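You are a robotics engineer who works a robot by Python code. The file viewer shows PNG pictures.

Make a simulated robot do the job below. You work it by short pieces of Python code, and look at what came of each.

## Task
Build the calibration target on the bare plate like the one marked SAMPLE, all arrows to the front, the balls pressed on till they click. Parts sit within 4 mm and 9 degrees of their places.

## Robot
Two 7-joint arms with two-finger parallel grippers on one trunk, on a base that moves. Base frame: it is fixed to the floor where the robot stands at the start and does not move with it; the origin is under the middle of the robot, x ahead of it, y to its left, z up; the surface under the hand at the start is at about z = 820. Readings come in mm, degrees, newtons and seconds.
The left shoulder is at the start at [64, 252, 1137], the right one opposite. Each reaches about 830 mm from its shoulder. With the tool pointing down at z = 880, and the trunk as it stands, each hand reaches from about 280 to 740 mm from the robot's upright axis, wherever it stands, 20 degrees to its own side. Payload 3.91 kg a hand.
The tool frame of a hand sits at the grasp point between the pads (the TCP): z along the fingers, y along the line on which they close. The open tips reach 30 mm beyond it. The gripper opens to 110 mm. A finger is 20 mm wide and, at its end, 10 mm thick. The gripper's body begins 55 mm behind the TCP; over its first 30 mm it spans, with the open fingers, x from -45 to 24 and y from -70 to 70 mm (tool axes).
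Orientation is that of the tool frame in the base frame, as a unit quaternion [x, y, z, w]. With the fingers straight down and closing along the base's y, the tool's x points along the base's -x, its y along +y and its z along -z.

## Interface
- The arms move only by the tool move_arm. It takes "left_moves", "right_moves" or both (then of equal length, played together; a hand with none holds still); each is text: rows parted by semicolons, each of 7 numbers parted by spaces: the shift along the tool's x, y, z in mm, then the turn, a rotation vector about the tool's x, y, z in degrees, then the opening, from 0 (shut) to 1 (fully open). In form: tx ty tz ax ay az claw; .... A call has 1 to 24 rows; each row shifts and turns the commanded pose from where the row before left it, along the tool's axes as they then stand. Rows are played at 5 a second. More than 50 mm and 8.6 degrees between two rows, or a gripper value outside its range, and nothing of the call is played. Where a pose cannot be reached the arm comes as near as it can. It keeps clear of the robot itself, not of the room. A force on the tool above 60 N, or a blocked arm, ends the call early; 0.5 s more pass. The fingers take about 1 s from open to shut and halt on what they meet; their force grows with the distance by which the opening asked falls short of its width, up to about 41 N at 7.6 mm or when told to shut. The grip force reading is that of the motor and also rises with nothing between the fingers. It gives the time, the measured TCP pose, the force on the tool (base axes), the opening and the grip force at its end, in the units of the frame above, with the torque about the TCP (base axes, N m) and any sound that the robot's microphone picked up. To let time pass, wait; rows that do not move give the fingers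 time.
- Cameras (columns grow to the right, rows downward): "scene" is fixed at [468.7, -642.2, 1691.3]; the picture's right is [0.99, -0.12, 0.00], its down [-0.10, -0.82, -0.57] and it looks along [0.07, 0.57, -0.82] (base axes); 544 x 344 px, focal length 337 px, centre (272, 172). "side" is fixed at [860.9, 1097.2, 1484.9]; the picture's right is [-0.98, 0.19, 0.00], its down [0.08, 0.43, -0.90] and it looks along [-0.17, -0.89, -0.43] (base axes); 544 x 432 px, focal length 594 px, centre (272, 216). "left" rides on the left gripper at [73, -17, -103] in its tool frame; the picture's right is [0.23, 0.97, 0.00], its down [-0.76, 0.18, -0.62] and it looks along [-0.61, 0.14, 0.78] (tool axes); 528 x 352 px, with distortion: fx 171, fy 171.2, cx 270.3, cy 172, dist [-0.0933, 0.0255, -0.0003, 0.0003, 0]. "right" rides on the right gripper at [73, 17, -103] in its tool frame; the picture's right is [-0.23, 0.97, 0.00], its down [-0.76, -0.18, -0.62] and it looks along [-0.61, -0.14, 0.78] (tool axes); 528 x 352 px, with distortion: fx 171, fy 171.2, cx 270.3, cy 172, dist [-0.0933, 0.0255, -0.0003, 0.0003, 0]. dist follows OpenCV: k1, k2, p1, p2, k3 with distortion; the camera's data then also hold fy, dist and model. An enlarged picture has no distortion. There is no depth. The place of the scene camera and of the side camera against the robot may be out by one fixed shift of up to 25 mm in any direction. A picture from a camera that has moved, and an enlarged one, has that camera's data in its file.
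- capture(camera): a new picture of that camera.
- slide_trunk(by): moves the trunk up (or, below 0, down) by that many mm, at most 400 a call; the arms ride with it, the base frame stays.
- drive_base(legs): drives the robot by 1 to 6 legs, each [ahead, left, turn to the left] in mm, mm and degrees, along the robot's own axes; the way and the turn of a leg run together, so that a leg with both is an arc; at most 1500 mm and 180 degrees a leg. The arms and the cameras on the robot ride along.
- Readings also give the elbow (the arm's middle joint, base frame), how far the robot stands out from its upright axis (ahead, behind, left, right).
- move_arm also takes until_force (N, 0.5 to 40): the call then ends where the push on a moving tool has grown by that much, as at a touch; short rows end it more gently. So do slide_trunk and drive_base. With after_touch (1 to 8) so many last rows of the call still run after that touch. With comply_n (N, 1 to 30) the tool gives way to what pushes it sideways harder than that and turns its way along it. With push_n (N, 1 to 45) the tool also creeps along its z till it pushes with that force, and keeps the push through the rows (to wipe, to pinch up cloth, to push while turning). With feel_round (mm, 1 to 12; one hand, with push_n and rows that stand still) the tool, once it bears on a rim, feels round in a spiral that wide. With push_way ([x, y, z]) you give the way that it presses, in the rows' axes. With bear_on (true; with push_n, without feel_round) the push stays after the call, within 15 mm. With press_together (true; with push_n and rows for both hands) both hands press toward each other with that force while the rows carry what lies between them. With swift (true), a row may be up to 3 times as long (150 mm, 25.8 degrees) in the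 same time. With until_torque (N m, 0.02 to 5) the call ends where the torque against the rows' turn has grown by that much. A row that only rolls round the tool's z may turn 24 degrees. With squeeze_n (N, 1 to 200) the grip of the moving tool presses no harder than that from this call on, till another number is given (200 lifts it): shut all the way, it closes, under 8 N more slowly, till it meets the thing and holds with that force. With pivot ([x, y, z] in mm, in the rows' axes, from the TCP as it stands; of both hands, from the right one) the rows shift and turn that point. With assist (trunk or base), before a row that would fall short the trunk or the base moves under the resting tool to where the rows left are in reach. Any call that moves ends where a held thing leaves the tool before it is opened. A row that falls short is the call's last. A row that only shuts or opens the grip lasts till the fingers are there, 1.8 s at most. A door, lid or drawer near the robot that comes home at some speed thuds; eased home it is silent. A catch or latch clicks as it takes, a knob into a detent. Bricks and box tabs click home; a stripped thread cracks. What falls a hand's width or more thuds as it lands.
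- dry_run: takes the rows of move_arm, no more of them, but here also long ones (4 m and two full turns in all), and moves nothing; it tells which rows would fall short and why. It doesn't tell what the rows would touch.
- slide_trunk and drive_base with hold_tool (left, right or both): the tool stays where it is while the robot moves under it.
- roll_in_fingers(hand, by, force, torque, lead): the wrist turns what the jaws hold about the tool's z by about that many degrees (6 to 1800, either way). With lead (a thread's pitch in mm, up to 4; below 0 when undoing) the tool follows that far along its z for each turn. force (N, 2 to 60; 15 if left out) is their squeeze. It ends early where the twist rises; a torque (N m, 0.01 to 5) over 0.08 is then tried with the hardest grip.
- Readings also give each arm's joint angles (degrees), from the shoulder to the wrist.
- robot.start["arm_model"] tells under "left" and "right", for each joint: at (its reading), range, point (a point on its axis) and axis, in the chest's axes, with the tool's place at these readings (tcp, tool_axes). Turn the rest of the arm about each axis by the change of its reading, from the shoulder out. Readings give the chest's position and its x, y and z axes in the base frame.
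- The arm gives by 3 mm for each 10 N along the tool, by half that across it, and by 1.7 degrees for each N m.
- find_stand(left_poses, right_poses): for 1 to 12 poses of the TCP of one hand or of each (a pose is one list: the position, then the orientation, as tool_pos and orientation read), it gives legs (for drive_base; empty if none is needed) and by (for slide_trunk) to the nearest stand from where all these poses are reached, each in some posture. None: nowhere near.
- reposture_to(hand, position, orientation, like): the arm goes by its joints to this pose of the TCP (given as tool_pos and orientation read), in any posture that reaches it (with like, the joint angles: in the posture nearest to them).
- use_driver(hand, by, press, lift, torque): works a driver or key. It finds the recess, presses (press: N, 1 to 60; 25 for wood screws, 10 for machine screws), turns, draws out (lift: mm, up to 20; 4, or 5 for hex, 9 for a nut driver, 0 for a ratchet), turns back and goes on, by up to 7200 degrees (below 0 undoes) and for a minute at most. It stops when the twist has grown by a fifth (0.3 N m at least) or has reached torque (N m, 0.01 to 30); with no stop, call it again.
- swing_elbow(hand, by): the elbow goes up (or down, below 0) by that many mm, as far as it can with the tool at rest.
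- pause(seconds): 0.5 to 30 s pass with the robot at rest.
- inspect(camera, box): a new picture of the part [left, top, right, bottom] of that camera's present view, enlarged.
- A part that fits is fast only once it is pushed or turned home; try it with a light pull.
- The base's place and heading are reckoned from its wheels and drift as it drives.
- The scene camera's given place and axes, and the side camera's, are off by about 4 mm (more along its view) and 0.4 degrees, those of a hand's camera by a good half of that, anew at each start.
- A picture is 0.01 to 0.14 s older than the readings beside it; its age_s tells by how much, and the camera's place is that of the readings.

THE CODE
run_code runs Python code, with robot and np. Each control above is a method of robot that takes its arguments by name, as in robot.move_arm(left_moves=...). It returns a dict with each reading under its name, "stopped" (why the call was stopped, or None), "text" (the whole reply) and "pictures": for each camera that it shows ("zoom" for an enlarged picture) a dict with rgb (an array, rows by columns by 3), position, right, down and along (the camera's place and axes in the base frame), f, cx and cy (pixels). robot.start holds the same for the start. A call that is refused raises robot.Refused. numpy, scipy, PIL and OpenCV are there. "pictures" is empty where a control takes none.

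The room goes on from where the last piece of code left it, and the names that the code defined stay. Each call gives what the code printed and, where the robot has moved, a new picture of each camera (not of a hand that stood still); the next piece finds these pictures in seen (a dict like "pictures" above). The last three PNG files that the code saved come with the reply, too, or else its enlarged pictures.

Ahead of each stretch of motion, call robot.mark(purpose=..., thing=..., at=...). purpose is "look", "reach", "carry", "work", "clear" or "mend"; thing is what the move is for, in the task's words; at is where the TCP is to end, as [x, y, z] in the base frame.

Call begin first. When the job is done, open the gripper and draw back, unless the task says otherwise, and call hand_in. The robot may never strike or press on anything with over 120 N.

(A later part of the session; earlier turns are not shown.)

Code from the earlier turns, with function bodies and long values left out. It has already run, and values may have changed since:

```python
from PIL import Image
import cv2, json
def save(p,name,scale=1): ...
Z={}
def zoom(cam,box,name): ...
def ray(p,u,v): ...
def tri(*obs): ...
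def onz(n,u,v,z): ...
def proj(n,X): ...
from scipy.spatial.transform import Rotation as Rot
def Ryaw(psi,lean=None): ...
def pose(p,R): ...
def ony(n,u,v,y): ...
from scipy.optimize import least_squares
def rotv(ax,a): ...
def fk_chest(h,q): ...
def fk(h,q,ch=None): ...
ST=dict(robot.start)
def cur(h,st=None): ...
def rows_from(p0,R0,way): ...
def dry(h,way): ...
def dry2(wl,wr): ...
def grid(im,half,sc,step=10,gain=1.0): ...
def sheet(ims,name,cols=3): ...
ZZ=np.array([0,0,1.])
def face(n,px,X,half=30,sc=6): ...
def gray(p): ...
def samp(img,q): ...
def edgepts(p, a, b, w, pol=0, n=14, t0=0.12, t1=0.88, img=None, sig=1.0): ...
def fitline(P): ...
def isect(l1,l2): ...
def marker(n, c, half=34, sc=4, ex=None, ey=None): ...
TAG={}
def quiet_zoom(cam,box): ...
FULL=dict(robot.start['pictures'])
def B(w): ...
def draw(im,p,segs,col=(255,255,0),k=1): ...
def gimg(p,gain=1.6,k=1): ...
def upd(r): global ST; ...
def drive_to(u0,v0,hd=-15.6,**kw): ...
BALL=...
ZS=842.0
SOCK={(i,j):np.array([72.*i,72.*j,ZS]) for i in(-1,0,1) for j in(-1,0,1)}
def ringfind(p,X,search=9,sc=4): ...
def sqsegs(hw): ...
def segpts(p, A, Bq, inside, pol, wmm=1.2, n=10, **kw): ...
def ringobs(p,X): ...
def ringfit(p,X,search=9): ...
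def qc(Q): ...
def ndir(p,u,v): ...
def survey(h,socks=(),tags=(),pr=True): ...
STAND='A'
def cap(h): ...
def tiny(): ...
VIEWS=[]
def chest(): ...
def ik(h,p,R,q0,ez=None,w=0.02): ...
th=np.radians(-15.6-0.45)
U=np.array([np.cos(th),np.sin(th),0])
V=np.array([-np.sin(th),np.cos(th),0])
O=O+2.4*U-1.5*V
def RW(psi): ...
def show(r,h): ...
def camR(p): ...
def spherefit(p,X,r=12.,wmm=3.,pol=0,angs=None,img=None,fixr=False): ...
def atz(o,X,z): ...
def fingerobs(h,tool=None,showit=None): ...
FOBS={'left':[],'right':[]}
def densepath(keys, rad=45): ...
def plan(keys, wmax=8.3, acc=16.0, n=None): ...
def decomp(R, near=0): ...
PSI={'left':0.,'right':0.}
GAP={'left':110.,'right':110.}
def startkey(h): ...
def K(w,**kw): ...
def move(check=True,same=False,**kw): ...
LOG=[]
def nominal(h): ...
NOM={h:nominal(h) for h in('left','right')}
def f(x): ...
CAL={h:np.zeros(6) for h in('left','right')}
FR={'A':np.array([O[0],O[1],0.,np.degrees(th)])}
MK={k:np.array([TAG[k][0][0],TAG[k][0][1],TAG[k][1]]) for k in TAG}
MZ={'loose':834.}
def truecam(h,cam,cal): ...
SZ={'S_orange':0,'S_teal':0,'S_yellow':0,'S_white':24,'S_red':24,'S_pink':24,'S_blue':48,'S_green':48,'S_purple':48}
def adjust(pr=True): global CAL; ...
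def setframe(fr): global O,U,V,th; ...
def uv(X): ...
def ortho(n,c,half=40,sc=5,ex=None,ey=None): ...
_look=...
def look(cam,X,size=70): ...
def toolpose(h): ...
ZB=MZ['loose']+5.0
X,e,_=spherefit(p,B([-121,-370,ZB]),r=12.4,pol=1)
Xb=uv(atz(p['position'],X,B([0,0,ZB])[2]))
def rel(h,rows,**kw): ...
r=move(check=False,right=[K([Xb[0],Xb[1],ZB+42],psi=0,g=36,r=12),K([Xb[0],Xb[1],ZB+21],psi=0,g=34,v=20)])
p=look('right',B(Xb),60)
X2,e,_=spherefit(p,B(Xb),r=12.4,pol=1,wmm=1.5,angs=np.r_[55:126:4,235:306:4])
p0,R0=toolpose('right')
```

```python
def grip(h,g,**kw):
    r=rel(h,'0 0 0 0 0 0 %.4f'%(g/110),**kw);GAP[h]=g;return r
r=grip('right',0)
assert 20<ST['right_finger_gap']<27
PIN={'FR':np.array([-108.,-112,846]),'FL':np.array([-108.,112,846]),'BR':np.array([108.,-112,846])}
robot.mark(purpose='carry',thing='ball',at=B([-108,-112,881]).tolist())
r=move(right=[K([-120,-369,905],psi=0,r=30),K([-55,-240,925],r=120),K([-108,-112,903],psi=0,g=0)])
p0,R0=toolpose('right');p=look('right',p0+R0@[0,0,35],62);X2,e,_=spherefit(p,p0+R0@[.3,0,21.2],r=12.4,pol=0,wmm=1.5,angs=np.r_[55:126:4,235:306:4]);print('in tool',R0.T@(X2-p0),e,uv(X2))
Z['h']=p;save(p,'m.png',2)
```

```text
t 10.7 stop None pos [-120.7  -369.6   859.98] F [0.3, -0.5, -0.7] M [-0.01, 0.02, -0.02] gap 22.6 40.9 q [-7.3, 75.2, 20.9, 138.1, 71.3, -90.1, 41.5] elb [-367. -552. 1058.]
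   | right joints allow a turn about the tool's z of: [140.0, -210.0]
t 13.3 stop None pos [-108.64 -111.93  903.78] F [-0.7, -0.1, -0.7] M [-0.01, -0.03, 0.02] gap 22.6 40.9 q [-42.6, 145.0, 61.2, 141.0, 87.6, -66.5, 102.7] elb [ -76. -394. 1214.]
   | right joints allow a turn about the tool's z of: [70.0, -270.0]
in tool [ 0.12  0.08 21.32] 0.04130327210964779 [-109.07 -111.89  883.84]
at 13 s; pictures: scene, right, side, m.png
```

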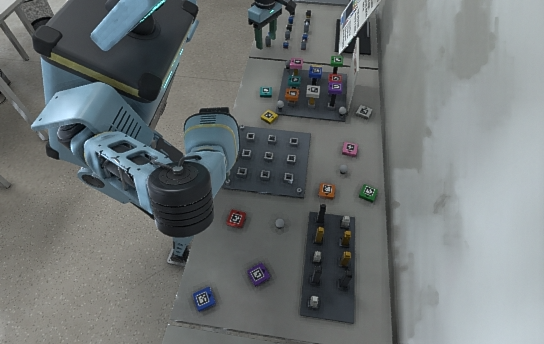

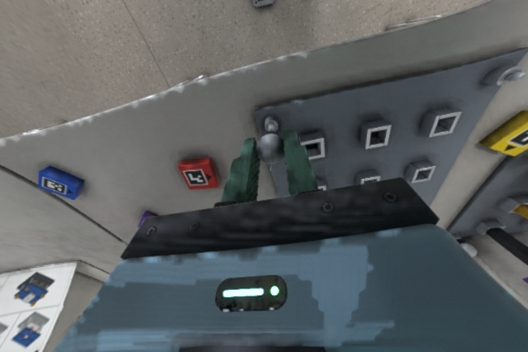

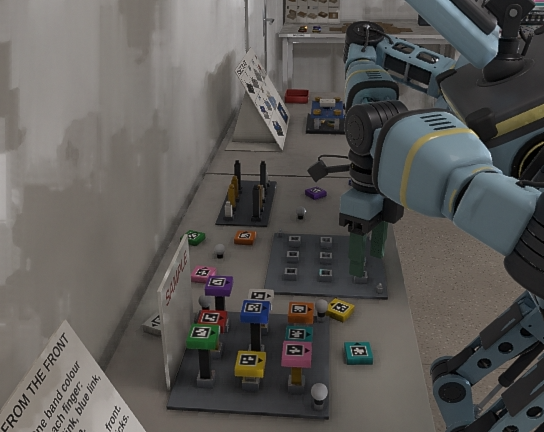

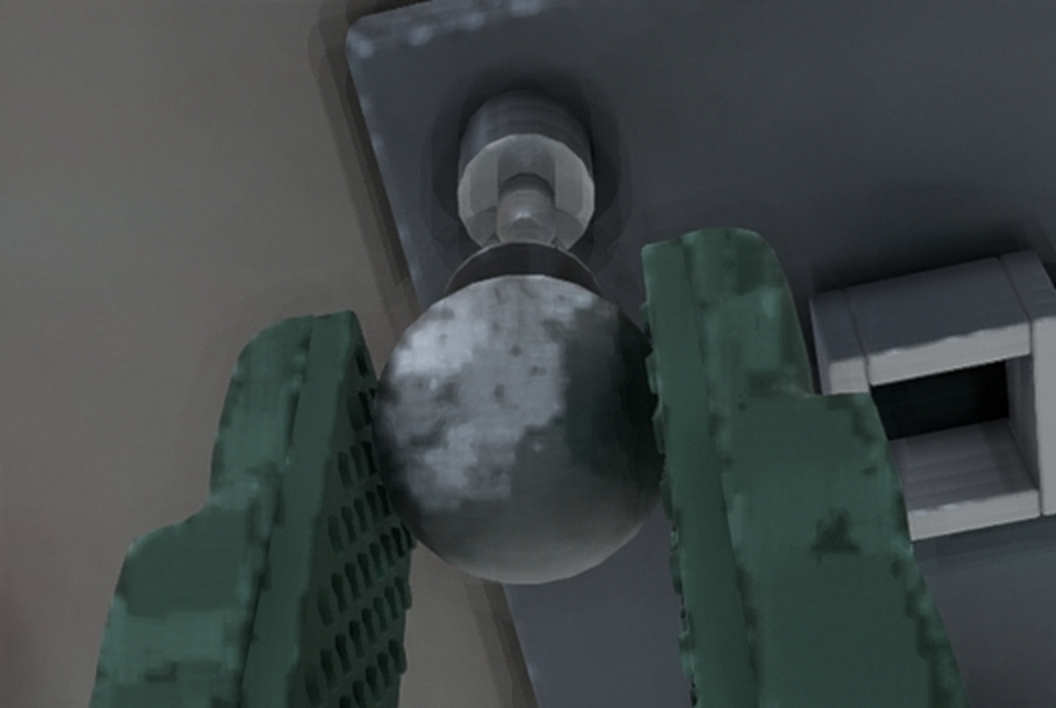

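```python
def tcam(h):
    o,R=truecam(h,FULL[h],CAL[h]);return o,R
def platefit(h,socks,pr=True,save_view=True,fixz=None):
    # pose of the plate in this very view; sets the frame
    o,R=tcam(h);obs=[]
    for s in socks:
        X=B(SOCK[s]);p=look(h,X,50);X1,sc,x,e=ringfit(p,X,5)
        ok=x is not None and sc>.5 and e<.12 and abs(x[1]-12.7)<.35 and abs(x[2]-8.7)<.35
        if pr: print(s,uv(X1)[:2]-SOCK[s][:2],round(sc,2),x,e,ok)
        if ok: obs.append((s,X1,ndir(p,*proj(p,X1))))
    if len(obs)<2: print('too few sockets');return None
    fr0=np.array([*O,np.degrees(th)])
    def f(x):
        r=[]
        for s,X1,d in obs: r+=list((atz(o,X1,ZS+x[2])-(rotv(ZZ,np.radians(x[3]))@SOCK[s]+x[:3]))[:2]/.1)
        return r+[(x[3]-fr0[3])/.3,(x[2]-fr0[2])/1.5]
    res=least_squares(f,fr0);print('frame change',(res.x-fr0),'res',np.abs(res.fun[:-2]).max()*.1,len(obs))
    if save_view: VIEWS.append(dict(h=h,tool=cur(h),cam={k:np.array(FULL[h][k],float) for k in('position','right','down','along')},obs=[(('s',s),d) for s,_,d in obs],stand=STAND))
    setframe(res.x);return res.x
platefit('right',[(-1,0),(-1,1),(0,0),(0,1),(-1,-1)])
def circ(c,r,ex=None,ey=None,n=48):
    ex=U if ex is None else ex;ey=V if ey is None else ey
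    P=[np.asarray(c)+r*np.cos(a)*ex+r*np.sin(a)*ey for a in np.linspace(0,2*np.pi,n+1)];return list(zip(P[:-1],P[1:]))
p0,R0=toolpose('right');p=look('right',p0+R0@[0,0,50],45);im=gimg(p,1.8,2)
draw(im,p,circ(B([-108,-112,838]),7),k=2);draw(im,p,circ(B([-108,-112,826]),7),(0,255,255),k=2)
draw(im,p,circ(p0+R0@[.12,.08,21.3+19.5],7.2),(255,0,0),k=2)
Image.fromarray(im).save('m.png');Z['h']=p
```

```text
(-1, 0) [-0.87  0.61] 0.87 [ 0.   12.49  8.68] 0.026364691737086332 True
(-1, 1) [-0.94  0.58] 0.86 [ 0.   12.56  8.64] 0.033126014473148224 True
(0, 0) [-1.13  0.65] 0.37 [ 0.   12.44  8.51] 0.21801412049422453 False
(0, 1) [-1.01  0.64] 0.83 [ 0.   12.57  8.59] 0.034920465145742874 True
(-1, -1) [-0.82  0.76] 0.72 [-0.   12.45  8.57] 0.08020932816566084 True
frame change [-0.49  1.   -0.19  0.05] res 0.04543102247555453 4
at 13 s; pictures: m.png
```

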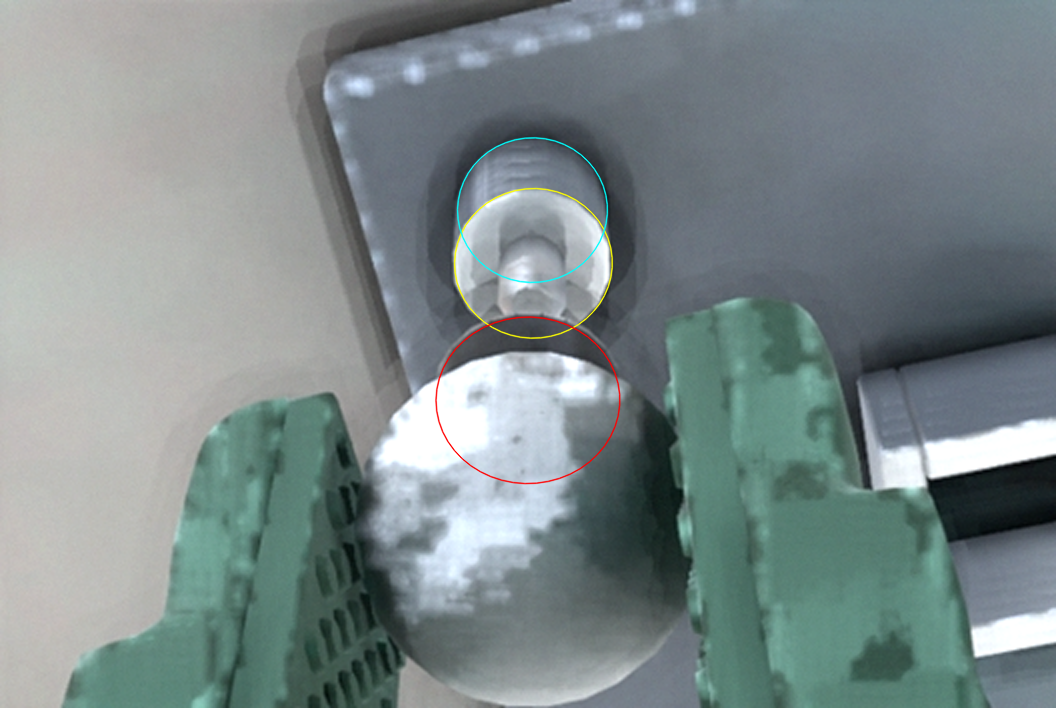

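```python
def descend_rows(h,tp,tR,zs,g):
    # straight down onto the target pose tp: rows end at the heights zs above it; the side shift is done in the first rows
    p0,R0=toolpose(h);way=[]
    dz0=(p0-tp)[2];sl=Rot.from_matrix(R0.T@tR).as_rotvec()
    for k,z in enumerate(zs):
        f=min(1,(k+1)/2)
        way.append((np.r_[(p0+(tp-p0)*f)[:2],tp[2]+z],R0@Rot.from_rotvec(sl*f).as_matrix(),g/110))
    return rows_from(p0,R0,way)
held=np.array([.12,.08,21.3]);tR=RW(0);tp=B([-108,-112,857.5])-tR@held
print(uv(toolpose('right')[0]),uv(tp),decomp(toolpose('right')[1]))
robot.mark(purpose='work',thing='ball',at=tp.tolist())
r=rel('right',descend_rows('right',tp,tR,[21,16.5,13,10.5,8.5,6.5,5,3.5,2,.5,-1],0),until_force=6)
print(uv(toolpose('right')[0]))
p0,R0=toolpose('right');p=look('right',p0+R0@[0,0,35],62);X2,e,_=spherefit(p,p0+R0@[.3,0,21.2],r=12.4,pol=0,wmm=1.5,angs=np.r_[55:126:4,235:306:4]);print('in tool',R0.T@(X2-p0),e,uv(X2))
save(p,'m.png',1)
```

```text
[-108.31 -112.79  905.35] [-107.88 -112.08  878.8 ] [ 0.06 -0.22 -0.03]
t 16.0 stop stopped in row 11 (right hand): the force on the tool changed by as much as was asked; the commanded pose now lies on the row's line, as far along as the tool got pos [-107.97 -112.35  880.07] F [0.6, 0.1, 1.2] M [-0.04, -0.02, -0.06] gap 22.6 41.3 q [-45.4, 146.4, 58.3, 140.1, 82.5, -64.9, 104.4] elb [ -67. -388. 1205.]
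   | right joints allow a turn about the tool's z of: [70.0, -270.0]
   | heard: snap
   | stopped in row 11 (right hand): the force on the tool changed by as much as was asked; the commanded pose now lies on the row's line, as far along as the tool got
[-106.9  -112.12  881.62]
in tool [ 0.14  0.07 21.29] 0.03928574047036015 [-107.01 -111.96  860.33]
at 16 s; pictures: scene, right, side, m.png
```

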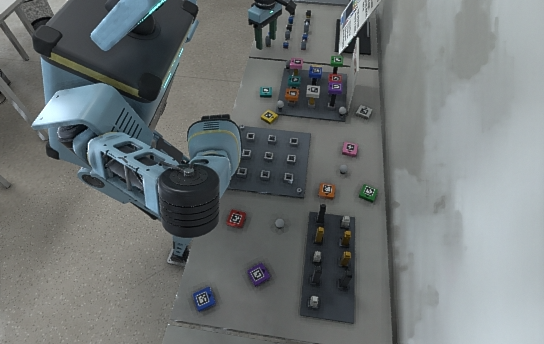

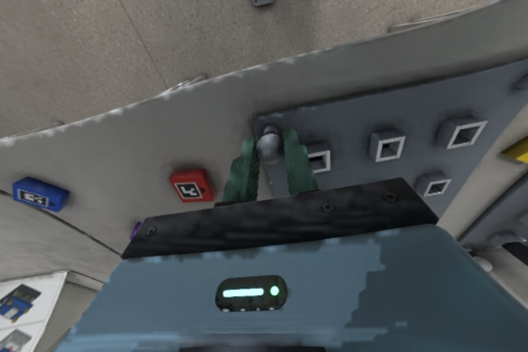

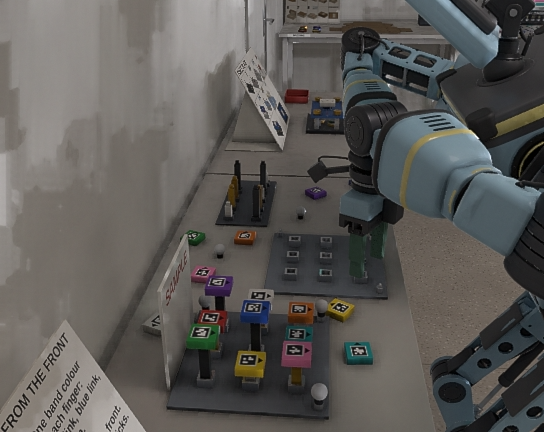

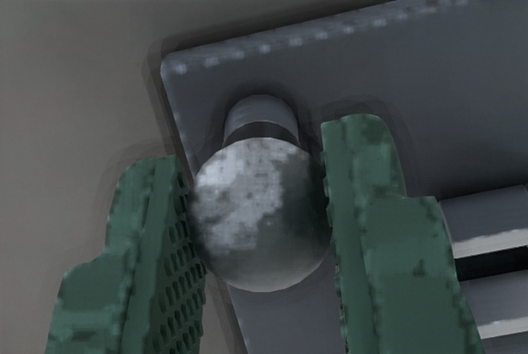

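```python
platefit('right',[(-1,0),(-1,1),(0,1)]);print('ball',uv(X2))
robot.mark(purpose='work',thing='ball',at=(toolpose('right')[0]+[0,0,1.5]).tolist())
r=rel('right','0 0 -0.5 0 0 0 0; 0 0 -0.5 0 0 0 0; 0 0 -0.4 0 0 0 0; 0 0 0 0 0 0 0; 0 0 0 0 0 0 0; 0 0 0 0 0 0 0',until_force=3)
platefit('right',[(-1,0),(-1,1),(0,1)],pr=False,save_view=False)
p0,R0=toolpose('right');p=look('right',p0+R0@[0,0,35],62);X2,e,_=spherefit(p,p0+R0@[.3,0,21.2],r=12.4,pol=0,wmm=1.5,angs=np.r_[55:126:4,235:306:4]);print('in tool',R0.T@(X2-p0),e,uv(X2))
save(p,'m.png',1)
```

```text
(-1, 0) [2.76 1.26] 0.9 [ 0.   12.68  8.81] 0.029849619862303278 True
(-1, 1) [2.8  2.24] 0.88 [ 0.   12.78  8.73] 0.03234575454681732 True
(0, 1) [3.9  2.35] 0.81 [-0.   12.84  8.68] 0.029588377231336338 True
frame change [ 1.11 -0.5   2.06  0.  ] res 0.06086406956650592 3
ball [-108.22 -111.78  858.27]
t 17.1 stop stopped in row 3 (right hand): the force on the tool changed by as much as was asked; the commanded pose now lies on the row's line, as far along as the tool got pos [-109.02 -112.02  878.01] F [0.3, -0.9, 0.1] M [0.01, -0.03, -0.01] gap 22.6 40.8 q [-47.6, 145.8, 59.8, 139.7, 82.2, -66.5, 103.9] elb [ -70. -391. 1193.]
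   | right joints allow a turn about the tool's z of: [70.0, -270.0]
   | stopped in row 3 (right hand): the force on the tool changed by as much as was asked; the commanded pose now lies on the row's line, as far along as the tool got
frame change [ 0.06 -1.35 -0.48 -0.06] res 0.0921018966748477 3
in tool [ 0.11  0.06 21.34] 0.03516517317587731 [-108.14 -111.65  858.15]
at 17 s; pictures: scene, side, m.png
```

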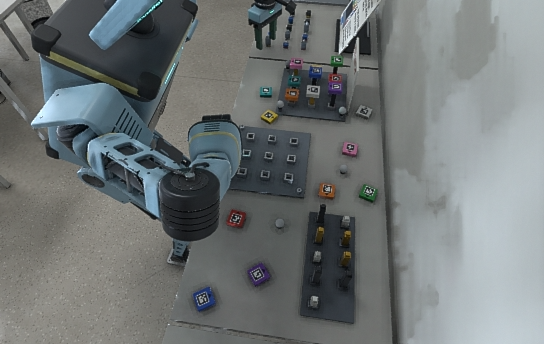

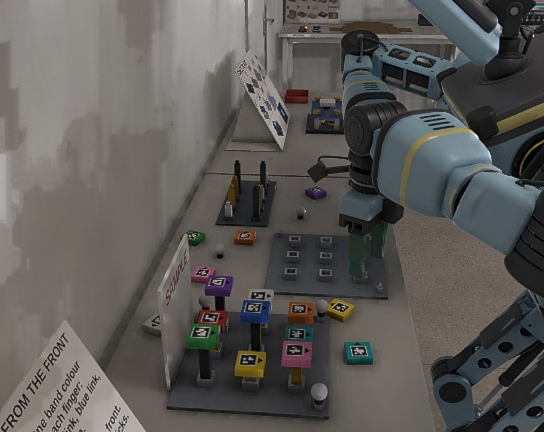

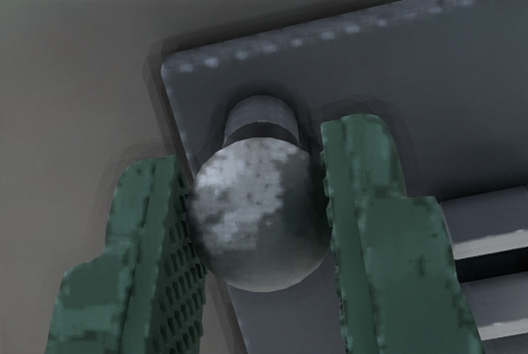

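```python
BALL[2]=np.array([65.1,-227.9,ZB])
q0,_,_=ik('right',B([-95,-125,950]),RW(0),ST['right_joint angles']);print(q0)
for zt in (960,):
  for ez in (1100,1160,1220):
    q1,e,pts=ik('right',B([65,-228,zt]),RW(0),[105,35,-90,100,80,-90,60],ez,w=.003);print(ez,q1,e)
    for t in np.linspace(0,1,7):
        a,Ra,pts,_=fk('right',q0+(q1-q0)*t,chest());print('  ',uv(a).round(0),'tilt',np.degrees(np.arccos(-Ra[2,2])).round(0),'elb',uv(pts[3]).round(0))
tiny()
```

```text
[-38.7  139.54  66.87 139.78  97.1  -71.84  94.82]
1100 [ 106.11   51.29  -72.88  109.57   86.46 -100.37   57.33] 6.708232018828171e-05
code38:8: RuntimeWarning: invalid value encountered in arccos
  a,Ra,pts,_=fk('right',q0+(q1-q0)*t,chest());print('  ',uv(a).round(0),'tilt',np.degrees(np.arccos(-Ra[2,2])).round(0),'elb',uv(pts[3]).round(0))
   [ -95. -125.  950.] tilt nan elb [-100. -420. 1232.]
   [ -30. -264.  989.] tilt 12.0 elb [-198. -487. 1272.]
   [ -28. -373. 1007.] tilt 13.0 elb [-287. -535. 1241.]
   [ -35. -413.  979.] tilt 6.0 elb [-325. -558. 1164.]
   [ -13. -380.  941.] tilt 9.0 elb [-294. -552. 1088.]
   [  28. -303.  933.] tilt 10.0 elb [-212. -520. 1058.]
   [  65. -228.  960.] tilt nan elb [-123. -466. 1097.]
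1160 [124.14  52.39 -95.89 109.56  94.08 -88.38  57.27] 7.798729106053351e-05
   [ -95. -125.  950.] tilt nan elb [-100. -420. 1232.]
   [ -33. -269.  988.] tilt 11.0 elb [-205. -487. 1279.]
   [ -34. -374. 1001.] tilt 10.0 elb [-298. -535. 1246.]
   [ -36. -399.  968.] tilt 8.0 elb [-330. -558. 1165.]
   [  -8. -350.  934.] tilt 15.0 elb [-287. -552. 1096.]
   [  30. -272.  932.] tilt 15.0 elb [-201. -520. 1088.]
   [  65. -228.  960.] tilt nan elb [-126. -470. 1157.]
1220 [ 141.31   49.03 -118.15  109.56  102.06  -76.32   55.54] 0.0001740556268889562
   [ -95. -125.  950.] tilt nan elb [-100. -420. 1232.]
   [ -36. -275.  987.] tilt 10.0 elb [-213. -490. 1282.]
   [ -40. -372.  992.] tilt 7.0 elb [-310. -539. 1241.]
   [ -35. -374.  953.] tilt 14.0 elb [-331. -559. 1153.]
   [  -3. -303.  926.] tilt 24.0 elb [-271. -548. 1094.]
   [  29. -229.  929.] tilt 20.0 elb [-180. -511. 1116.]
   [  65. -228.  960.] tilt nan elb [-129. -459. 1217.]
at 17 s; pictures: none.png
```

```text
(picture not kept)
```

```python
def release(h,g,up,keys=(),**kw):
    # open in place, then rise straight and go on through keys, in one call
    k0=startkey(h);k0['g']=g;first=dict(p=k0['p']+[0,0,up],psi=k0['psi'],tx=k0['tx'],ty=k0['ty'],g=g,r=kw.pop('r',30))
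    ks=[k0,first]+list(keys);p0,R0=toolpose(h);w=plan(ks);n=len(w)
    st=int(np.ceil(n/24));sel=list(range(n-1,-1,-st))[::-1]
    tx=robot.dry_run(**{h+'_moves':rows_from(p0,R0,[w[i] for i in sel])})['text']
    if 'every row' not in tx: raise RuntimeError(tx)
    if kw.pop('only',False): print(n,tx);return w
    r=upd(robot.move_arm(**{h+'_moves':'0 0 0 0 0 0 %.4f'%(g/110)}));GAP[h]=g
    assert r[h+'_finger_gap']>g-2.5,r['text']
    mk=kw.pop('mark',None)
    rows=rows_from(p0,R0,w).split('; ');cuts=np.linspace(0,n,int(np.ceil(n/24))+1).astype(int)
    if mk: robot.mark(**mk)
    for a,b in zip(cuts[:-1],cuts[1:]):
        r=upd(robot.move_arm(**{h+'_moves':'; '.join(rows[a:b])}))
        if r['stopped']: break
    PSI[h]=[k['psi'] for k in ks if 'psi' in k][-1];GAP[h]=[k['g'] for k in ks if 'g' in k][-1];show(r,h);cap(h);return r
setframe(FR['A'])
robot.mark(purpose='clear',thing='ball',at=B([-98,-125,945]).tolist())
release('right',36,35,[K([-98,-125,945],psi=0,g=36)])
robot.mark(purpose='reach',thing='ball',at=B([65,-228,860]).tolist())
tgt=B([65,-228,945]);q1,e,pts=ik('right',tgt,RW(0),[105,35,-90,100,80,-90,60],1105,w=.003)
r=upd(robot.reposture_to(hand='right',position=tgt.tolist(),orientation=Rot.from_matrix(RW(0)).as_quat().tolist(),like=q1.tolist()));show(r,'right');cap('right')
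platefit('right',[(-1,-1),(0,-1),(1,-1),(-1,0),(0,0),(1,0)])
p=look('right',B(BALL[2]),50);X,e,_=spherefit(p,B([65,-228,840.2]),r=12.4,pol=1);print(uv(X),e,uv(atz(p['position'],X,B([0,0,840.2])[2])))
save(p,'m.png')
```

```text
t 19.1 stop None pos [ -99.63 -122.23  943.78] F [-0.2, 0.2, -0.4] M [0.0, 0.01, 0.01] gap 36.6 0.1 q [-38.8, 140.6, 65.4, 140.5, 95.8, -70.4, 96.3] elb [ -95. -416. 1234.]
   | right joints allow a turn about the tool's z of: [70.0, -270.0]
t 25.3 stop None pos [  65.59 -228.24  944.88] F [0.8, 0.0, -0.4] M [-0.01, -0.02, 0.01] gap 36.6 0.1 q [106.0, 51.6, -75.4, 109.9, 85.6, -98.0, 57.5] elb [-123. -470. 1093.]
(-1, -1) [-5.  5.] 0 None None False
(0, -1) [0.15 2.45] 0.45 [ 0.   12.65  8.69] 0.01377569326832706 False
(1, -1) [0.62 2.51] 0.89 [ 0.   12.6   8.74] 0.02324092098948949 True
(-1, 0) [-5.  5.] 0 None None False
(0, 0) [ 1.41 -6.94] 0.15 [-0.02 11.3   7.59] 0.13697522079174718 False
(1, 0) [0.66 3.06] 0.87 [ 0.   12.63  8.76] 0.03779106079887384 True
frame change [ 0.53  1.49  1.44 -0.02] res 0.016879432266822647 2
[  65.49 -227.49  838.19] 0.03873908919849178 [  64.79 -227.33  840.2 ]
at 25 s; pictures: scene, right, side, m.png
```

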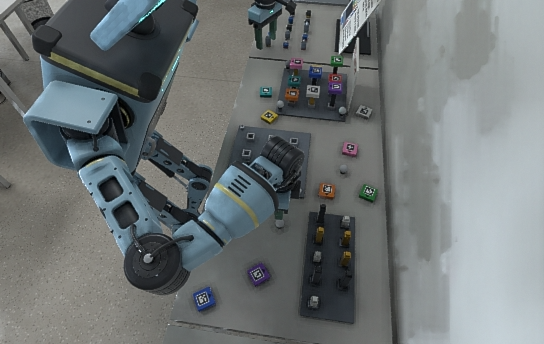

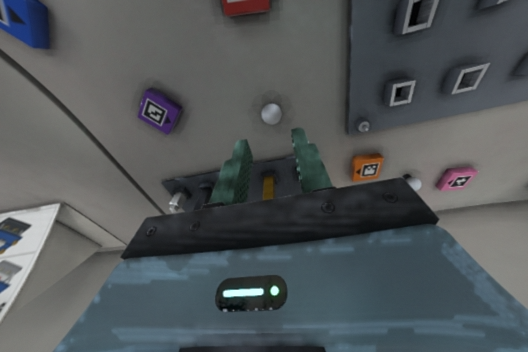

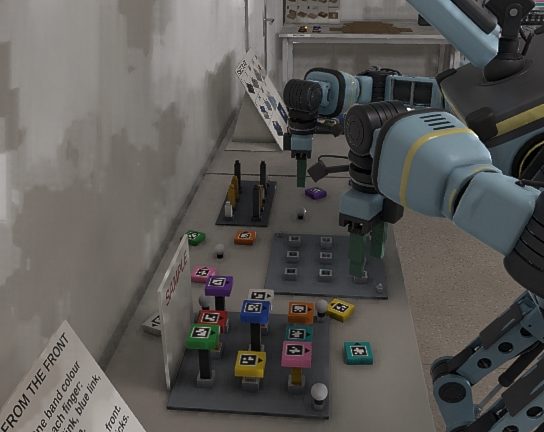

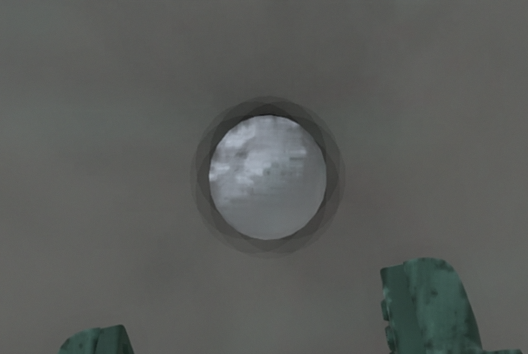

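```python
def pick(h,w,psi,g,zpre=22,tx=0,ty=0):
    # down onto the thing, then shut, in one call
    ks=[startkey(h),dict(p=B(w)-RW(psi)@Rot.from_rotvec(np.radians([tx,ty,0])).as_matrix()@[0,0,zpre],psi=psi,tx=tx,ty=ty,g=g,r=12),dict(p=B(w),psi=psi,tx=tx,ty=ty,g=g,v=22)]
    ws=plan(ks);rows=rows_from(*toolpose(h),ws)+'; 0 0 0 0 0 0 %.4f; 0 0 0 0 0 0 0'%(g/110)
    r=upd(robot.move_arm(**{h+'_moves':rows}));PSI[h]=psi;GAP[h]=0;show(r,h);cap(h);return r
def heldball(h='right'):
    p0,R0=toolpose(h);p=look(h,p0+R0@[0,0,35],62);X2,e,_=spherefit(p,p0+R0@[0,0,21],r=12.4,pol=0,wmm=2,angs=np.r_[55:126:4,235:306:4])
    t=R0.T@(X2-p0);print('ball in tool',t,e,'at',uv(X2));return t,p
robot.mark(purpose='reach',thing='ball',at=B([65,-227.4,860.5]).tolist())
r=pick('right',[65.0,-227.4,860.3],0,36)
assert 20<ST['right_finger_gap']<27 and not r['stopped']
heldball()
robot.mark(purpose='carry',thing='ball',at=B([-108,112,879]).tolist())
r=move(right=[K([65,-227.4,915],psi=0,r=35),K([-95,90,918],r=40),K([-108,112,903],psi=0,g=0)])
platefit('right',[(-1,0),(-1,1),(0,0),(0,1),(-1,-1),(0,-1)])
held,p=heldball();p0,R0=toolpose('right');im=gimg(p,1.8,2)
draw(im,p,circ(B([-108,112,838]),7),k=2);draw(im,p,circ(p0+R0@(held+[0,0,20]),7.2),(255,0,0),k=2);Image.fromarray(im).save('m.png')
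```

```text
t 27.1 stop None pos [  64.54 -229.05  859.24] F [-0.2, 0.7, 0.7] M [-0.05, 0.0, 0.0] gap 23.0 41.3 q [97.2, 51.2, -78.6, 108.4, 76.7, -89.7, 56.3] elb [-131. -466. 1055.]
   | right joints allow a turn about the tool's z of: [120.0, -230.0]
ball in tool [-0.92  0.1  22.42] 0.034202277980582174 at [  65.14 -226.59  837.19]
t 28.9 stop stopped in row 7 (right hand): the held thing left the tool; the commanded pose is now the measured one pos [  13.35 -122.28  917.74] F [-0.3, 0.2, 0.9] M [-0.01, 0.02, 0.02] gap 0.0 31.8 q [102.9, 38.7, -77.8, 117.9, 81.8, -98.2, 78.2] elb [ -80. -412. 1070.]
   | right joints allow a turn about the tool's z of: [90.0, -250.0]
   | heard: thud, thud, thud
   | stopped in row 7 (right hand): the held thing left the tool; the commanded pose is now the measured one
(-1, 0) [-0.  -4.5] 0 None None False
(-1, 1) [-5.  5.] 0 None None False
(0, 0) [ 0.11 -2.04] 0.85 [ 0.   12.48  8.67] 0.022903254521110306 True
(0, 1) [ 0.1  -2.12] 0.81 [ 0.   12.47  8.68] 0.02862616448781985 True
(-1, -1) [ 0.21 -1.98] 0.54 [ 0.   12.65  8.57] 0.04527377056460935 True
(0, -1) [ 0.09 -1.91] 0.86 [ 0.   12.48  8.63] 0.02681519738665017 True
frame change [-0.36 -1.87 -0.24  0.01] res 0.03946710501872985 4
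ball in tool [ 3.28  0.69 15.96] 0.29862294381091914 at [  10.   -118.58  903.25]
at 29 s; pictures: scene, right, side, m.png
```

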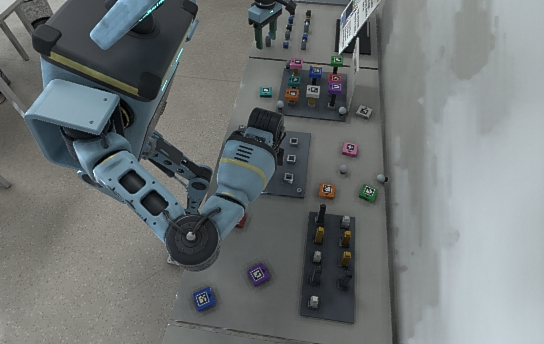

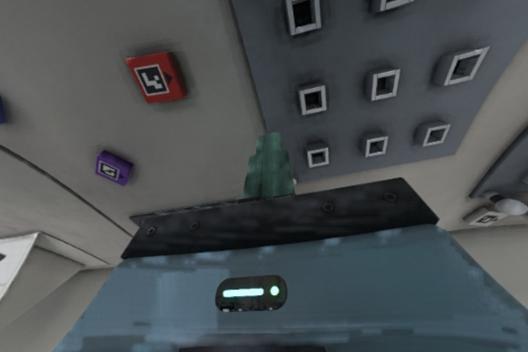

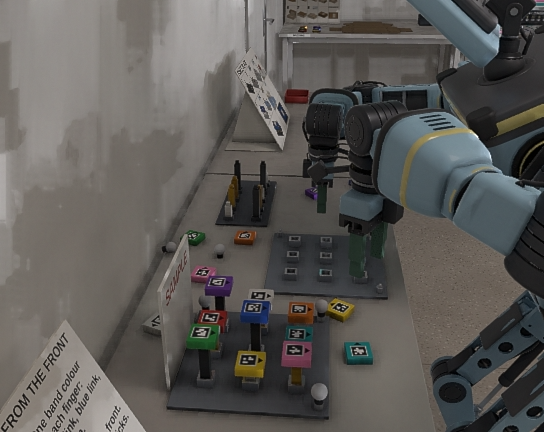

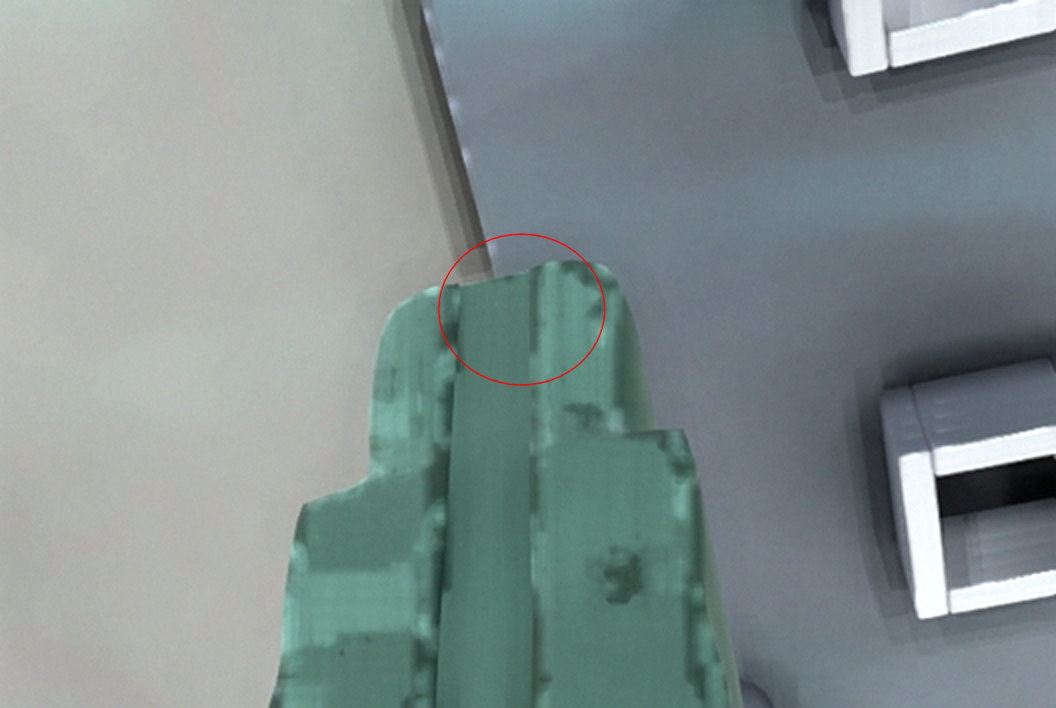

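```python
zoom('scene',[315,150,405,207],'d1')
zoom('side',[140,215,230,287],'d2')
zoom('scene',[290,180,400,330],'d3')
```

```text
d1 (344, 544, 3) {'position': array([ 468.8, -642.3, 1691.3]), 'right': array([ 0.99, -0.12,  0.  ]), 'down': array([-0.1 , -0.82, -0.57]), 'along': array([ 0.07,  0.57, -0.82]), 'f': 2031.4, 'cx': -259.1, 'cy': 132.8, 'age_s': 0.07}
d2 (432, 544, 3) {'position': array([ 860.9, 1097.1, 1484.9]), 'right': array([-0.98,  0.19,  0.  ]), 'down': array([ 0.08,  0.43, -0.9 ]), 'along': array([-0.17, -0.89, -0.43]), 'f': 3560.7, 'cx': 794.0, 'cy': 6.0, 'age_s': 0.081}
d3 (344, 544, 3) {'position': array([ 468.8, -642.3, 1691.3]), 'right': array([ 0.99, -0.12,  0.  ]), 'down': array([-0.1 , -0.82, -0.57]), 'along': array([ 0.07,  0.57, -0.82]), 'f': 771.9, 'cx': 104.6, 'cy': -18.3, 'age_s': 0.07}
at 29 s; pictures: d1.png, d2.png, d3.png
```

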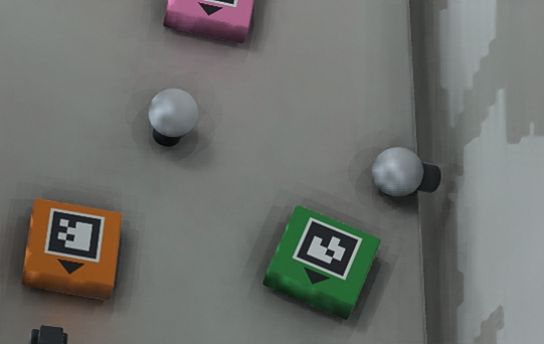

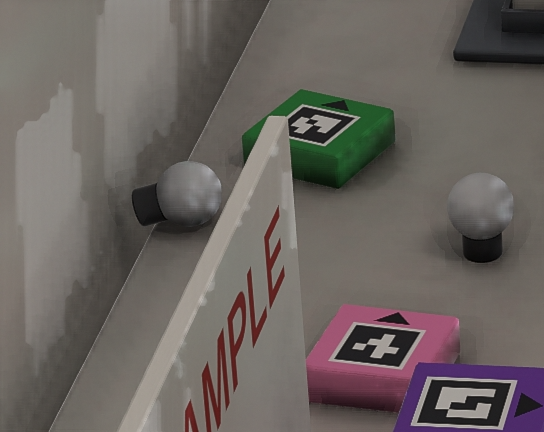

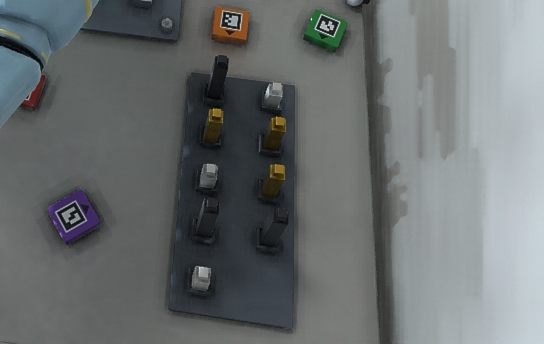

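```python
for (i,j),k in {(0,0):'S_orange',(1,0):'S_white',(2,0):'S_purple',(0,1):'S_teal',(1,1):'S_blue',(2,1):'S_red',(0,2):'S_pink',(1,2):'S_yellow',(2,2):'S_green'}.items():
    TAG[k]=(np.array([46.3+72*i,257.9+72*j,MZ['low']+SZ[k]]),180.,TAG[k][2] if k in TAG else TAG['yellow'][2])
FIX={}
def fixed(p,cam):
    o,R=FIX[cam];Rw=np.array([U,V,ZZ]).T;p=dict(p);Rb=Rw@R;p.update(position=B(o),right=Rb[:,0],down=Rb[:,1],along=Rb[:,2]);return p
Rw0=rotv(ZZ,np.radians(-15.6));O0=np.array([537.4,5.9,2.3])
for cam,n in(('scene','c2'),('side','s6')): FIX[cam]=(Rw0.T@(Z[n]['position']-O0),Rw0.T@Rot.from_matrix(camR(Z[n])).as_matrix())
OBSF={'scene':[],'side':[]}
for cam,n in(('scene','c2'),('side','s6')):
    p=fixed(Z[n],cam)
    for s in SOCK:
        X1,sc,x,e=ringfit(p,B(SOCK[s]),8)
        if sc>.4 and e<.25: OBSF[cam].append((s,SOCK[s],ndir(p,*proj(p,X1))))
for cam,names in(('scene',['c1','c4','c5','c6','c7','c8']),('side',['s1','s2','s3','s4','s7','s8','s9'])):
    for n in names:
        p=fixed(Z[n],cam)
        for k in TAG:
            q=proj(p,B(TAG[k][0]))
            if not(25<q[0]<p['rgb'].shape[1]-25 and 15<q[1]<p['rgb'].shape[0]-15): continue
            try: i,Q=marker(p,B(TAG[k][0]),half=30)
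            except Exception: continue
            if i==TAG[k][2]: OBSF[cam].append((k,TAG[k][0].copy(),ndir(p,*qc(Q))))
for cam in FIX:
    ob=[o for o in OBSF[cam] if o[0]!='white'];o0,R0_=FIX[cam]
    def f(x):
        c=(np.array([o[1] for o in ob])-(o0+x[:3]))@(R0_@Rot.from_rotvec(np.radians(x[3:])).as_matrix())
        return np.r_[((c[:,:2]/c[:,2:]-np.array([o[2] for o in ob]))*c[:,2:]).ravel()/.3,x[:3]/20]
    r=least_squares(f,np.zeros(6),loss='soft_l1');FIX[cam]=(o0+r.x[:3],R0_@Rot.from_rotvec(np.radians(r.x[3:])).as_matrix())
    print(cam,r.x,len(ob));print({str(o[0]):(r.fun[2*i:2*i+2]*.3).round(1).tolist() for i,o in enumerate(ob)})
def flook(cam,w,size=None):
    full=fixed(robot.start['pictures'][cam],cam);q=proj(full,B(w));Hh,Ww=full['rgb'].shape[:2];h=Hh/6 if size is None else max(Hh/6,size*full['f']/np.linalg.norm(B(w)-full['position']));w_=h*Ww/Hh
    l=np.clip(q[0]-w_/2,0,Ww-w_);t=np.clip(q[1]-h/2,0,Hh-h);return fixed(quiet_zoom(cam,[l,t,l+w_,t+h]),cam)
a=fixed(Z['d1'],'scene');b=fixed(Z['d2'],'side')
Xa,_,_=spherefit(a,onz(a,397,171,B([0,0,832.5])[2]),12.4,pol=0);Xb,_,_=spherefit(b,onz(b,189,194,B([0,0,832.5])[2]),12.4,pol=0)
X,e=tri((a,*proj(a,Xa)),(b,*proj(b,Xb)));print('fallen ball',uv(X),e)
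Xa,_,_=spherefit(a,B([237,-15,840]),12.4);Xb,_,_=spherefit(b,B([237,-15,840]),12.4);X3,e=tri((a,*proj(a,Xa)),(b,*proj(b,Xb)));print('ball3',uv(X3),e)
for q in[(410,0),(427,340)]: print('edge',uv(onz(a,*q,B([0,0,820])[2])))
for q in[(270,0),(50,430)]: print('edge',uv(onz(b,*q,B([0,0,820])[2])))
a2=flook('scene',uv(X));b2=flook('side',uv(X))
sheet([grid(ortho(a2,X,35,8),35,8,gain=1.6),grid(ortho(b2,X,35,8,-U,ZZ),35,8,gain=2)],'m.png',2)
```

```text
scene [-4.76 -6.13 -8.02  0.54  0.15 -0.08] 28
{'(-1, -1)': [0.1, -0.1], '(-1, 0)': [0.1, -0.0], '(-1, 1)': [0.1, 0.1], '(0, -1)': [0.2, 0.0], '(0, 0)': [0.1, 0.1], '(0, 1)': [0.1, 0.2], '(1, -1)': [0.1, 0.1], '(1, 0)': [0.1, 0.2], '(1, 1)': [0.1, 0.3], 'yellow': [-0.1, 0.3], 'S_orange': [-0.1, -0.4], 'S_white': [0.1, -0.3], 'S_purple': [0.1, -0.2], 'S_blue': [0.0, -0.2], 'S_red': [-0.1, 0.0], 'S_teal': [-0.2, -0.2], 'S_pink': [-0.1, -0.1], 'S_green': [-0.1, 0.1], 'blue': [-0.3, -0.4], 'purple': [0.0, -0.4], 'red': [-0.1, -0.3], 'orange': [0.0, 0.1], 'green': [-0.0, 0.4], 'pink': [0.1, 0.6], 'teal': [-0.1, 0.5]}
side [ -5.55 -10.37   0.41  -0.18  -0.37   0.18] 30
{'(-1, -1)': [-0.1, -0.2], '(-1, 0)': [0.1, 0.1], '(-1, 1)': [-0.0, 0.3], '(0, -1)': [-0.0, 0.0], '(0, 0)': [-0.0, 0.2], '(0, 1)': [-0.1, 0.3], '(1, -1)': [-0.2, 0.1], '(1, 0)': [-0.2, 0.3], '(1, 1)': [-0.2, 0.4], 'pink': [-0.1, 0.6], 'S_white': [0.1, -0.3], 'S_purple': [0.1, -0.2], 'S_blue': [0.0, -0.1], 'S_red': [0.1, -0.1], 'S_green': [0.1, 0.1], 'S_orange': [0.1, -0.4], 'S_teal': [0.1, -0.3], 'S_yellow': [0.1, -0.1], 'S_pink': [0.0, -0.1], 'blue': [0.2, -0.8], 'purple': [0.1, -0.5], 'red': [-0.0, -0.3], 'orange': [0.1, 0.2], 'yellow': [-0.1, 0.5], 'teal': [-0.2, 0.7]}
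fallen ball [350.32 -28.66 831.  ] [0.06595138517785004, 0.0659513851776608]
ball3 [235.76 -14.2  838.73] [0.07636550303552486, 0.0763655030357752]
edge [364.42  95.4  820.  ]
edge [ 363.69 -118.68  820.  ]
edge [ 362.94 -219.57  820.  ]
edge [363.17 120.16 820.  ]
at 29 s; pictures: m.png
```

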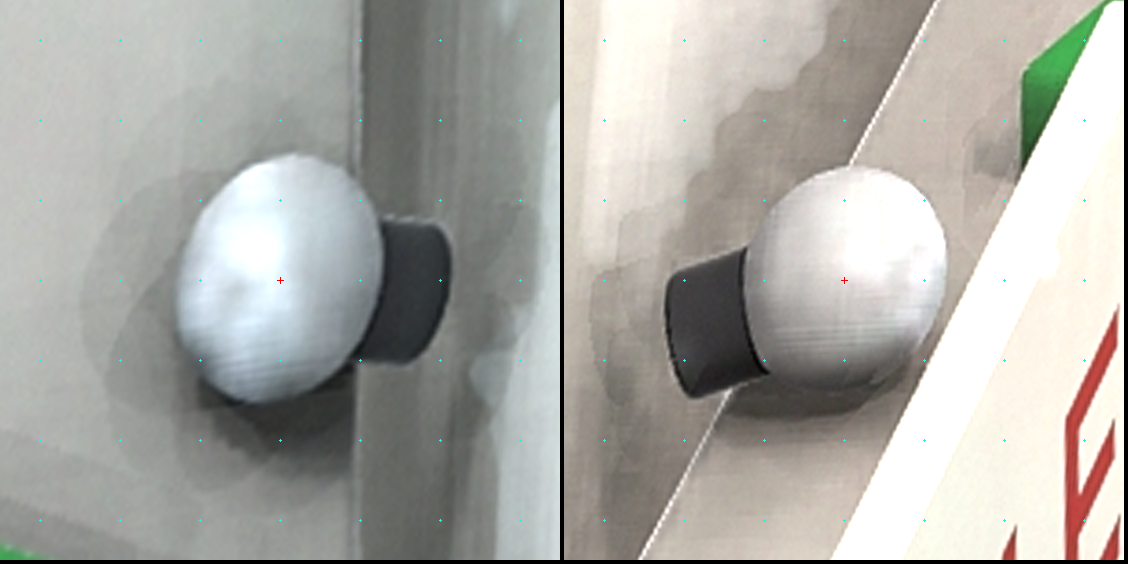

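```python
def RT(psi,tx=0,ty=0): return RW(psi)@Rot.from_rotvec(np.radians([tx,ty,0])).as_matrix()
def KT(w,off,psi,ty=0,tx=0,**kw):
    # key with the tool point 'off' at the plate point w
    return dict(p=B(w)-RT(psi,tx,ty)@np.asarray(off,float),psi=psi,tx=tx,ty=ty,**kw)
setframe(FR['A']);GAP['right']=0
b3=[236,-14.3,840.2]
keys=[K([120,-70,935],r=60,g=30),KT(b3,[0,0,75],0,-10,g=38)]
full=keys+[KT(b3,[0,0,17],0,-10,g=38,r=0),KT([236,-14.3,900],[0,0,17],0,-10),KT([-95,95,900],[0,0,17],0,-10),KT([-108,112,858],[0,0,17],0,-10,g=38)]
move(check='only',right=full);tiny()
```

```text
19 rows: every row is in reach
at 29 s; pictures: scene, side, none.png
```

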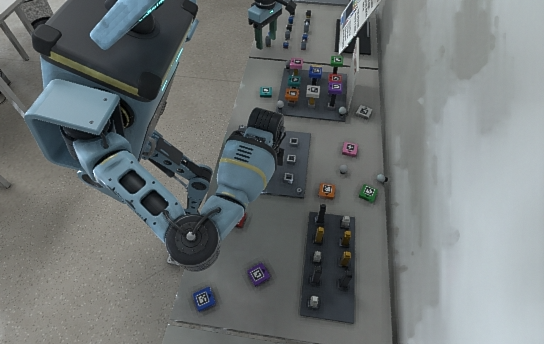

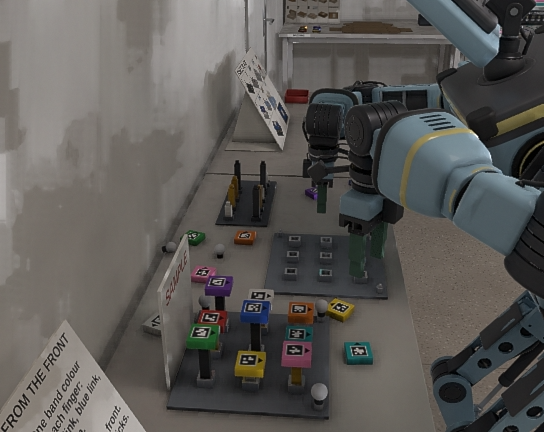

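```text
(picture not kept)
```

```python
robot.mark(purpose='reach',thing='ball',at=KT(b3,[0,0,17],0,-10)['p'].tolist())
r=move(check=False,right=[K([120,-70,930],r=60,g=30),KT(b3,[0,0,70],0,-10,g=38)])
platefit('right',[(1,-1),(1,0),(1,1)],pr=True) 
p=look('right',B(b3),50);X,e,_=spherefit(p,B(b3),r=12.4,pol=1);print(uv(X),e,uv(atz(p['position'],X,B(b3)[2])))
save(p,'m.png')
v=survey('right',[],['orange','pink','green'])
```

```text
t 31.2 stop None pos [223.6  -15.32 907.78] F [-0.2, 0.1, -0.3] M [0.03, 0.0, -0.01] gap 37.1 0.1 q [107.9, 7.4, -80.0, 59.8, 70.1, -87.1, 51.9] elb [ -24. -241. 1084.]
   | right joints allow a turn about the tool's z of: [120.0, -220.0]
(1, -1) [-5.  5.] 0 None None False
(1, 0) [-5.  5.] 0 None None False
(1, 1) [-5.  5.] 0 None None False
too few sockets
[235.62 -12.79 839.32] 0.03775659691843103 [235.05 -12.71 840.2 ]
right orange [0.15 1.17 0.  ]
right pink [0.33 2.01 0.  ]
right green none
at 31 s; pictures: scene, right, side, m.png
```

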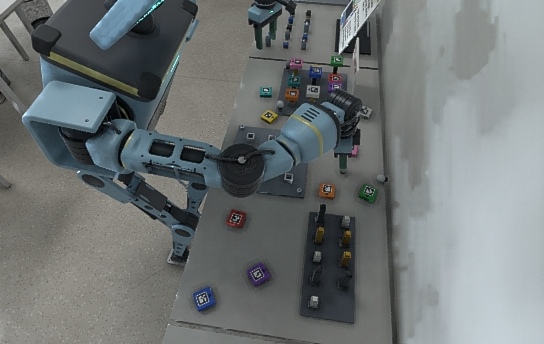

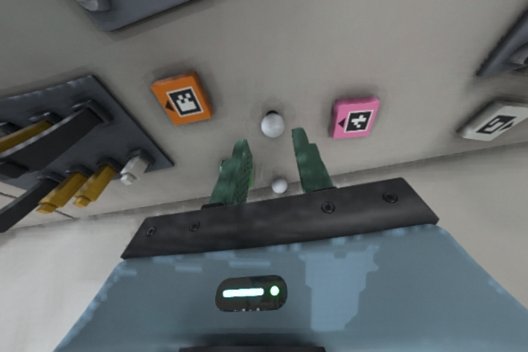

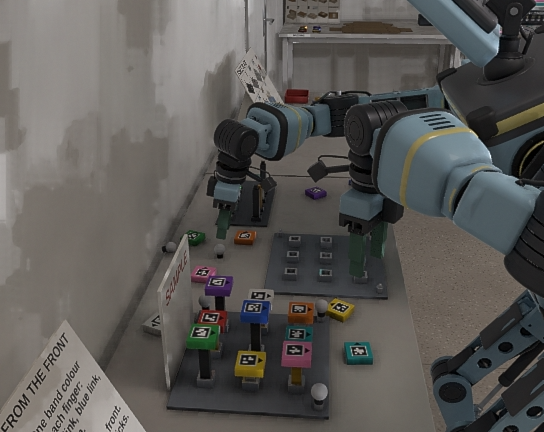

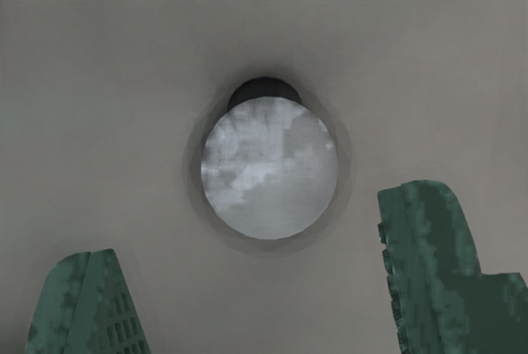

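```python
def pick(h,key,g,zpre=22,sq=15):
    # along the fingers onto the thing, then shut, in one call
    R=RT(key['psi'],key['tx'],key['ty'])
    ks=[startkey(h),dict(key,p=key['p']-R@[0,0,zpre],g=g,r=12),dict(key,g=g,v=20)]
    ws=plan(ks);rows=rows_from(*toolpose(h),ws)+'; 0 0 0 0 0 0 %.4f; 0 0 0 0 0 0 0; 0 0 0 0 0 0 0'%(g/110)
    r=upd(robot.move_arm(**{h+'_moves':rows},squeeze_n=sq));PSI[h]=key['psi'];GAP[h]=0;show(r,h);cap(h);return r
def heldball(h='right',g=(0,0,17)):
    p0,R0=toolpose(h);p=look(h,p0+R0@[0,0,30],66);X2,e,_=spherefit(p,p0+R0@np.array(g,float),r=12.4,pol=0,wmm=2,angs=np.r_[55:126:4,235:306:4])
    t=R0.T@(X2-p0);print('ball in tool',t,e,'at',uv(X2));return t,p
r=pick('right',KT(uv(X),[0,0,17],0,-10),38)
held,p=heldball();save(p,'m.png',1.5)
```

```text
t 34.0 stop None pos [233.7  -13.55 854.38] F [-0.7, 0.0, 0.1] M [0.01, 0.0, 0.01] gap 23.8 11.8 q [104.6, 4.9, -83.2, 53.5, 68.8, -80.3, 49.6] elb [ -25. -224. 1062.]
   | right joints allow a turn about the tool's z of: [130.0, -220.0]
ball in tool [ 0.96  0.07 16.67] 0.003538691275835504 at [237.28 -13.66 838.65]
at 34 s; pictures: scene, right, side, m.png
```

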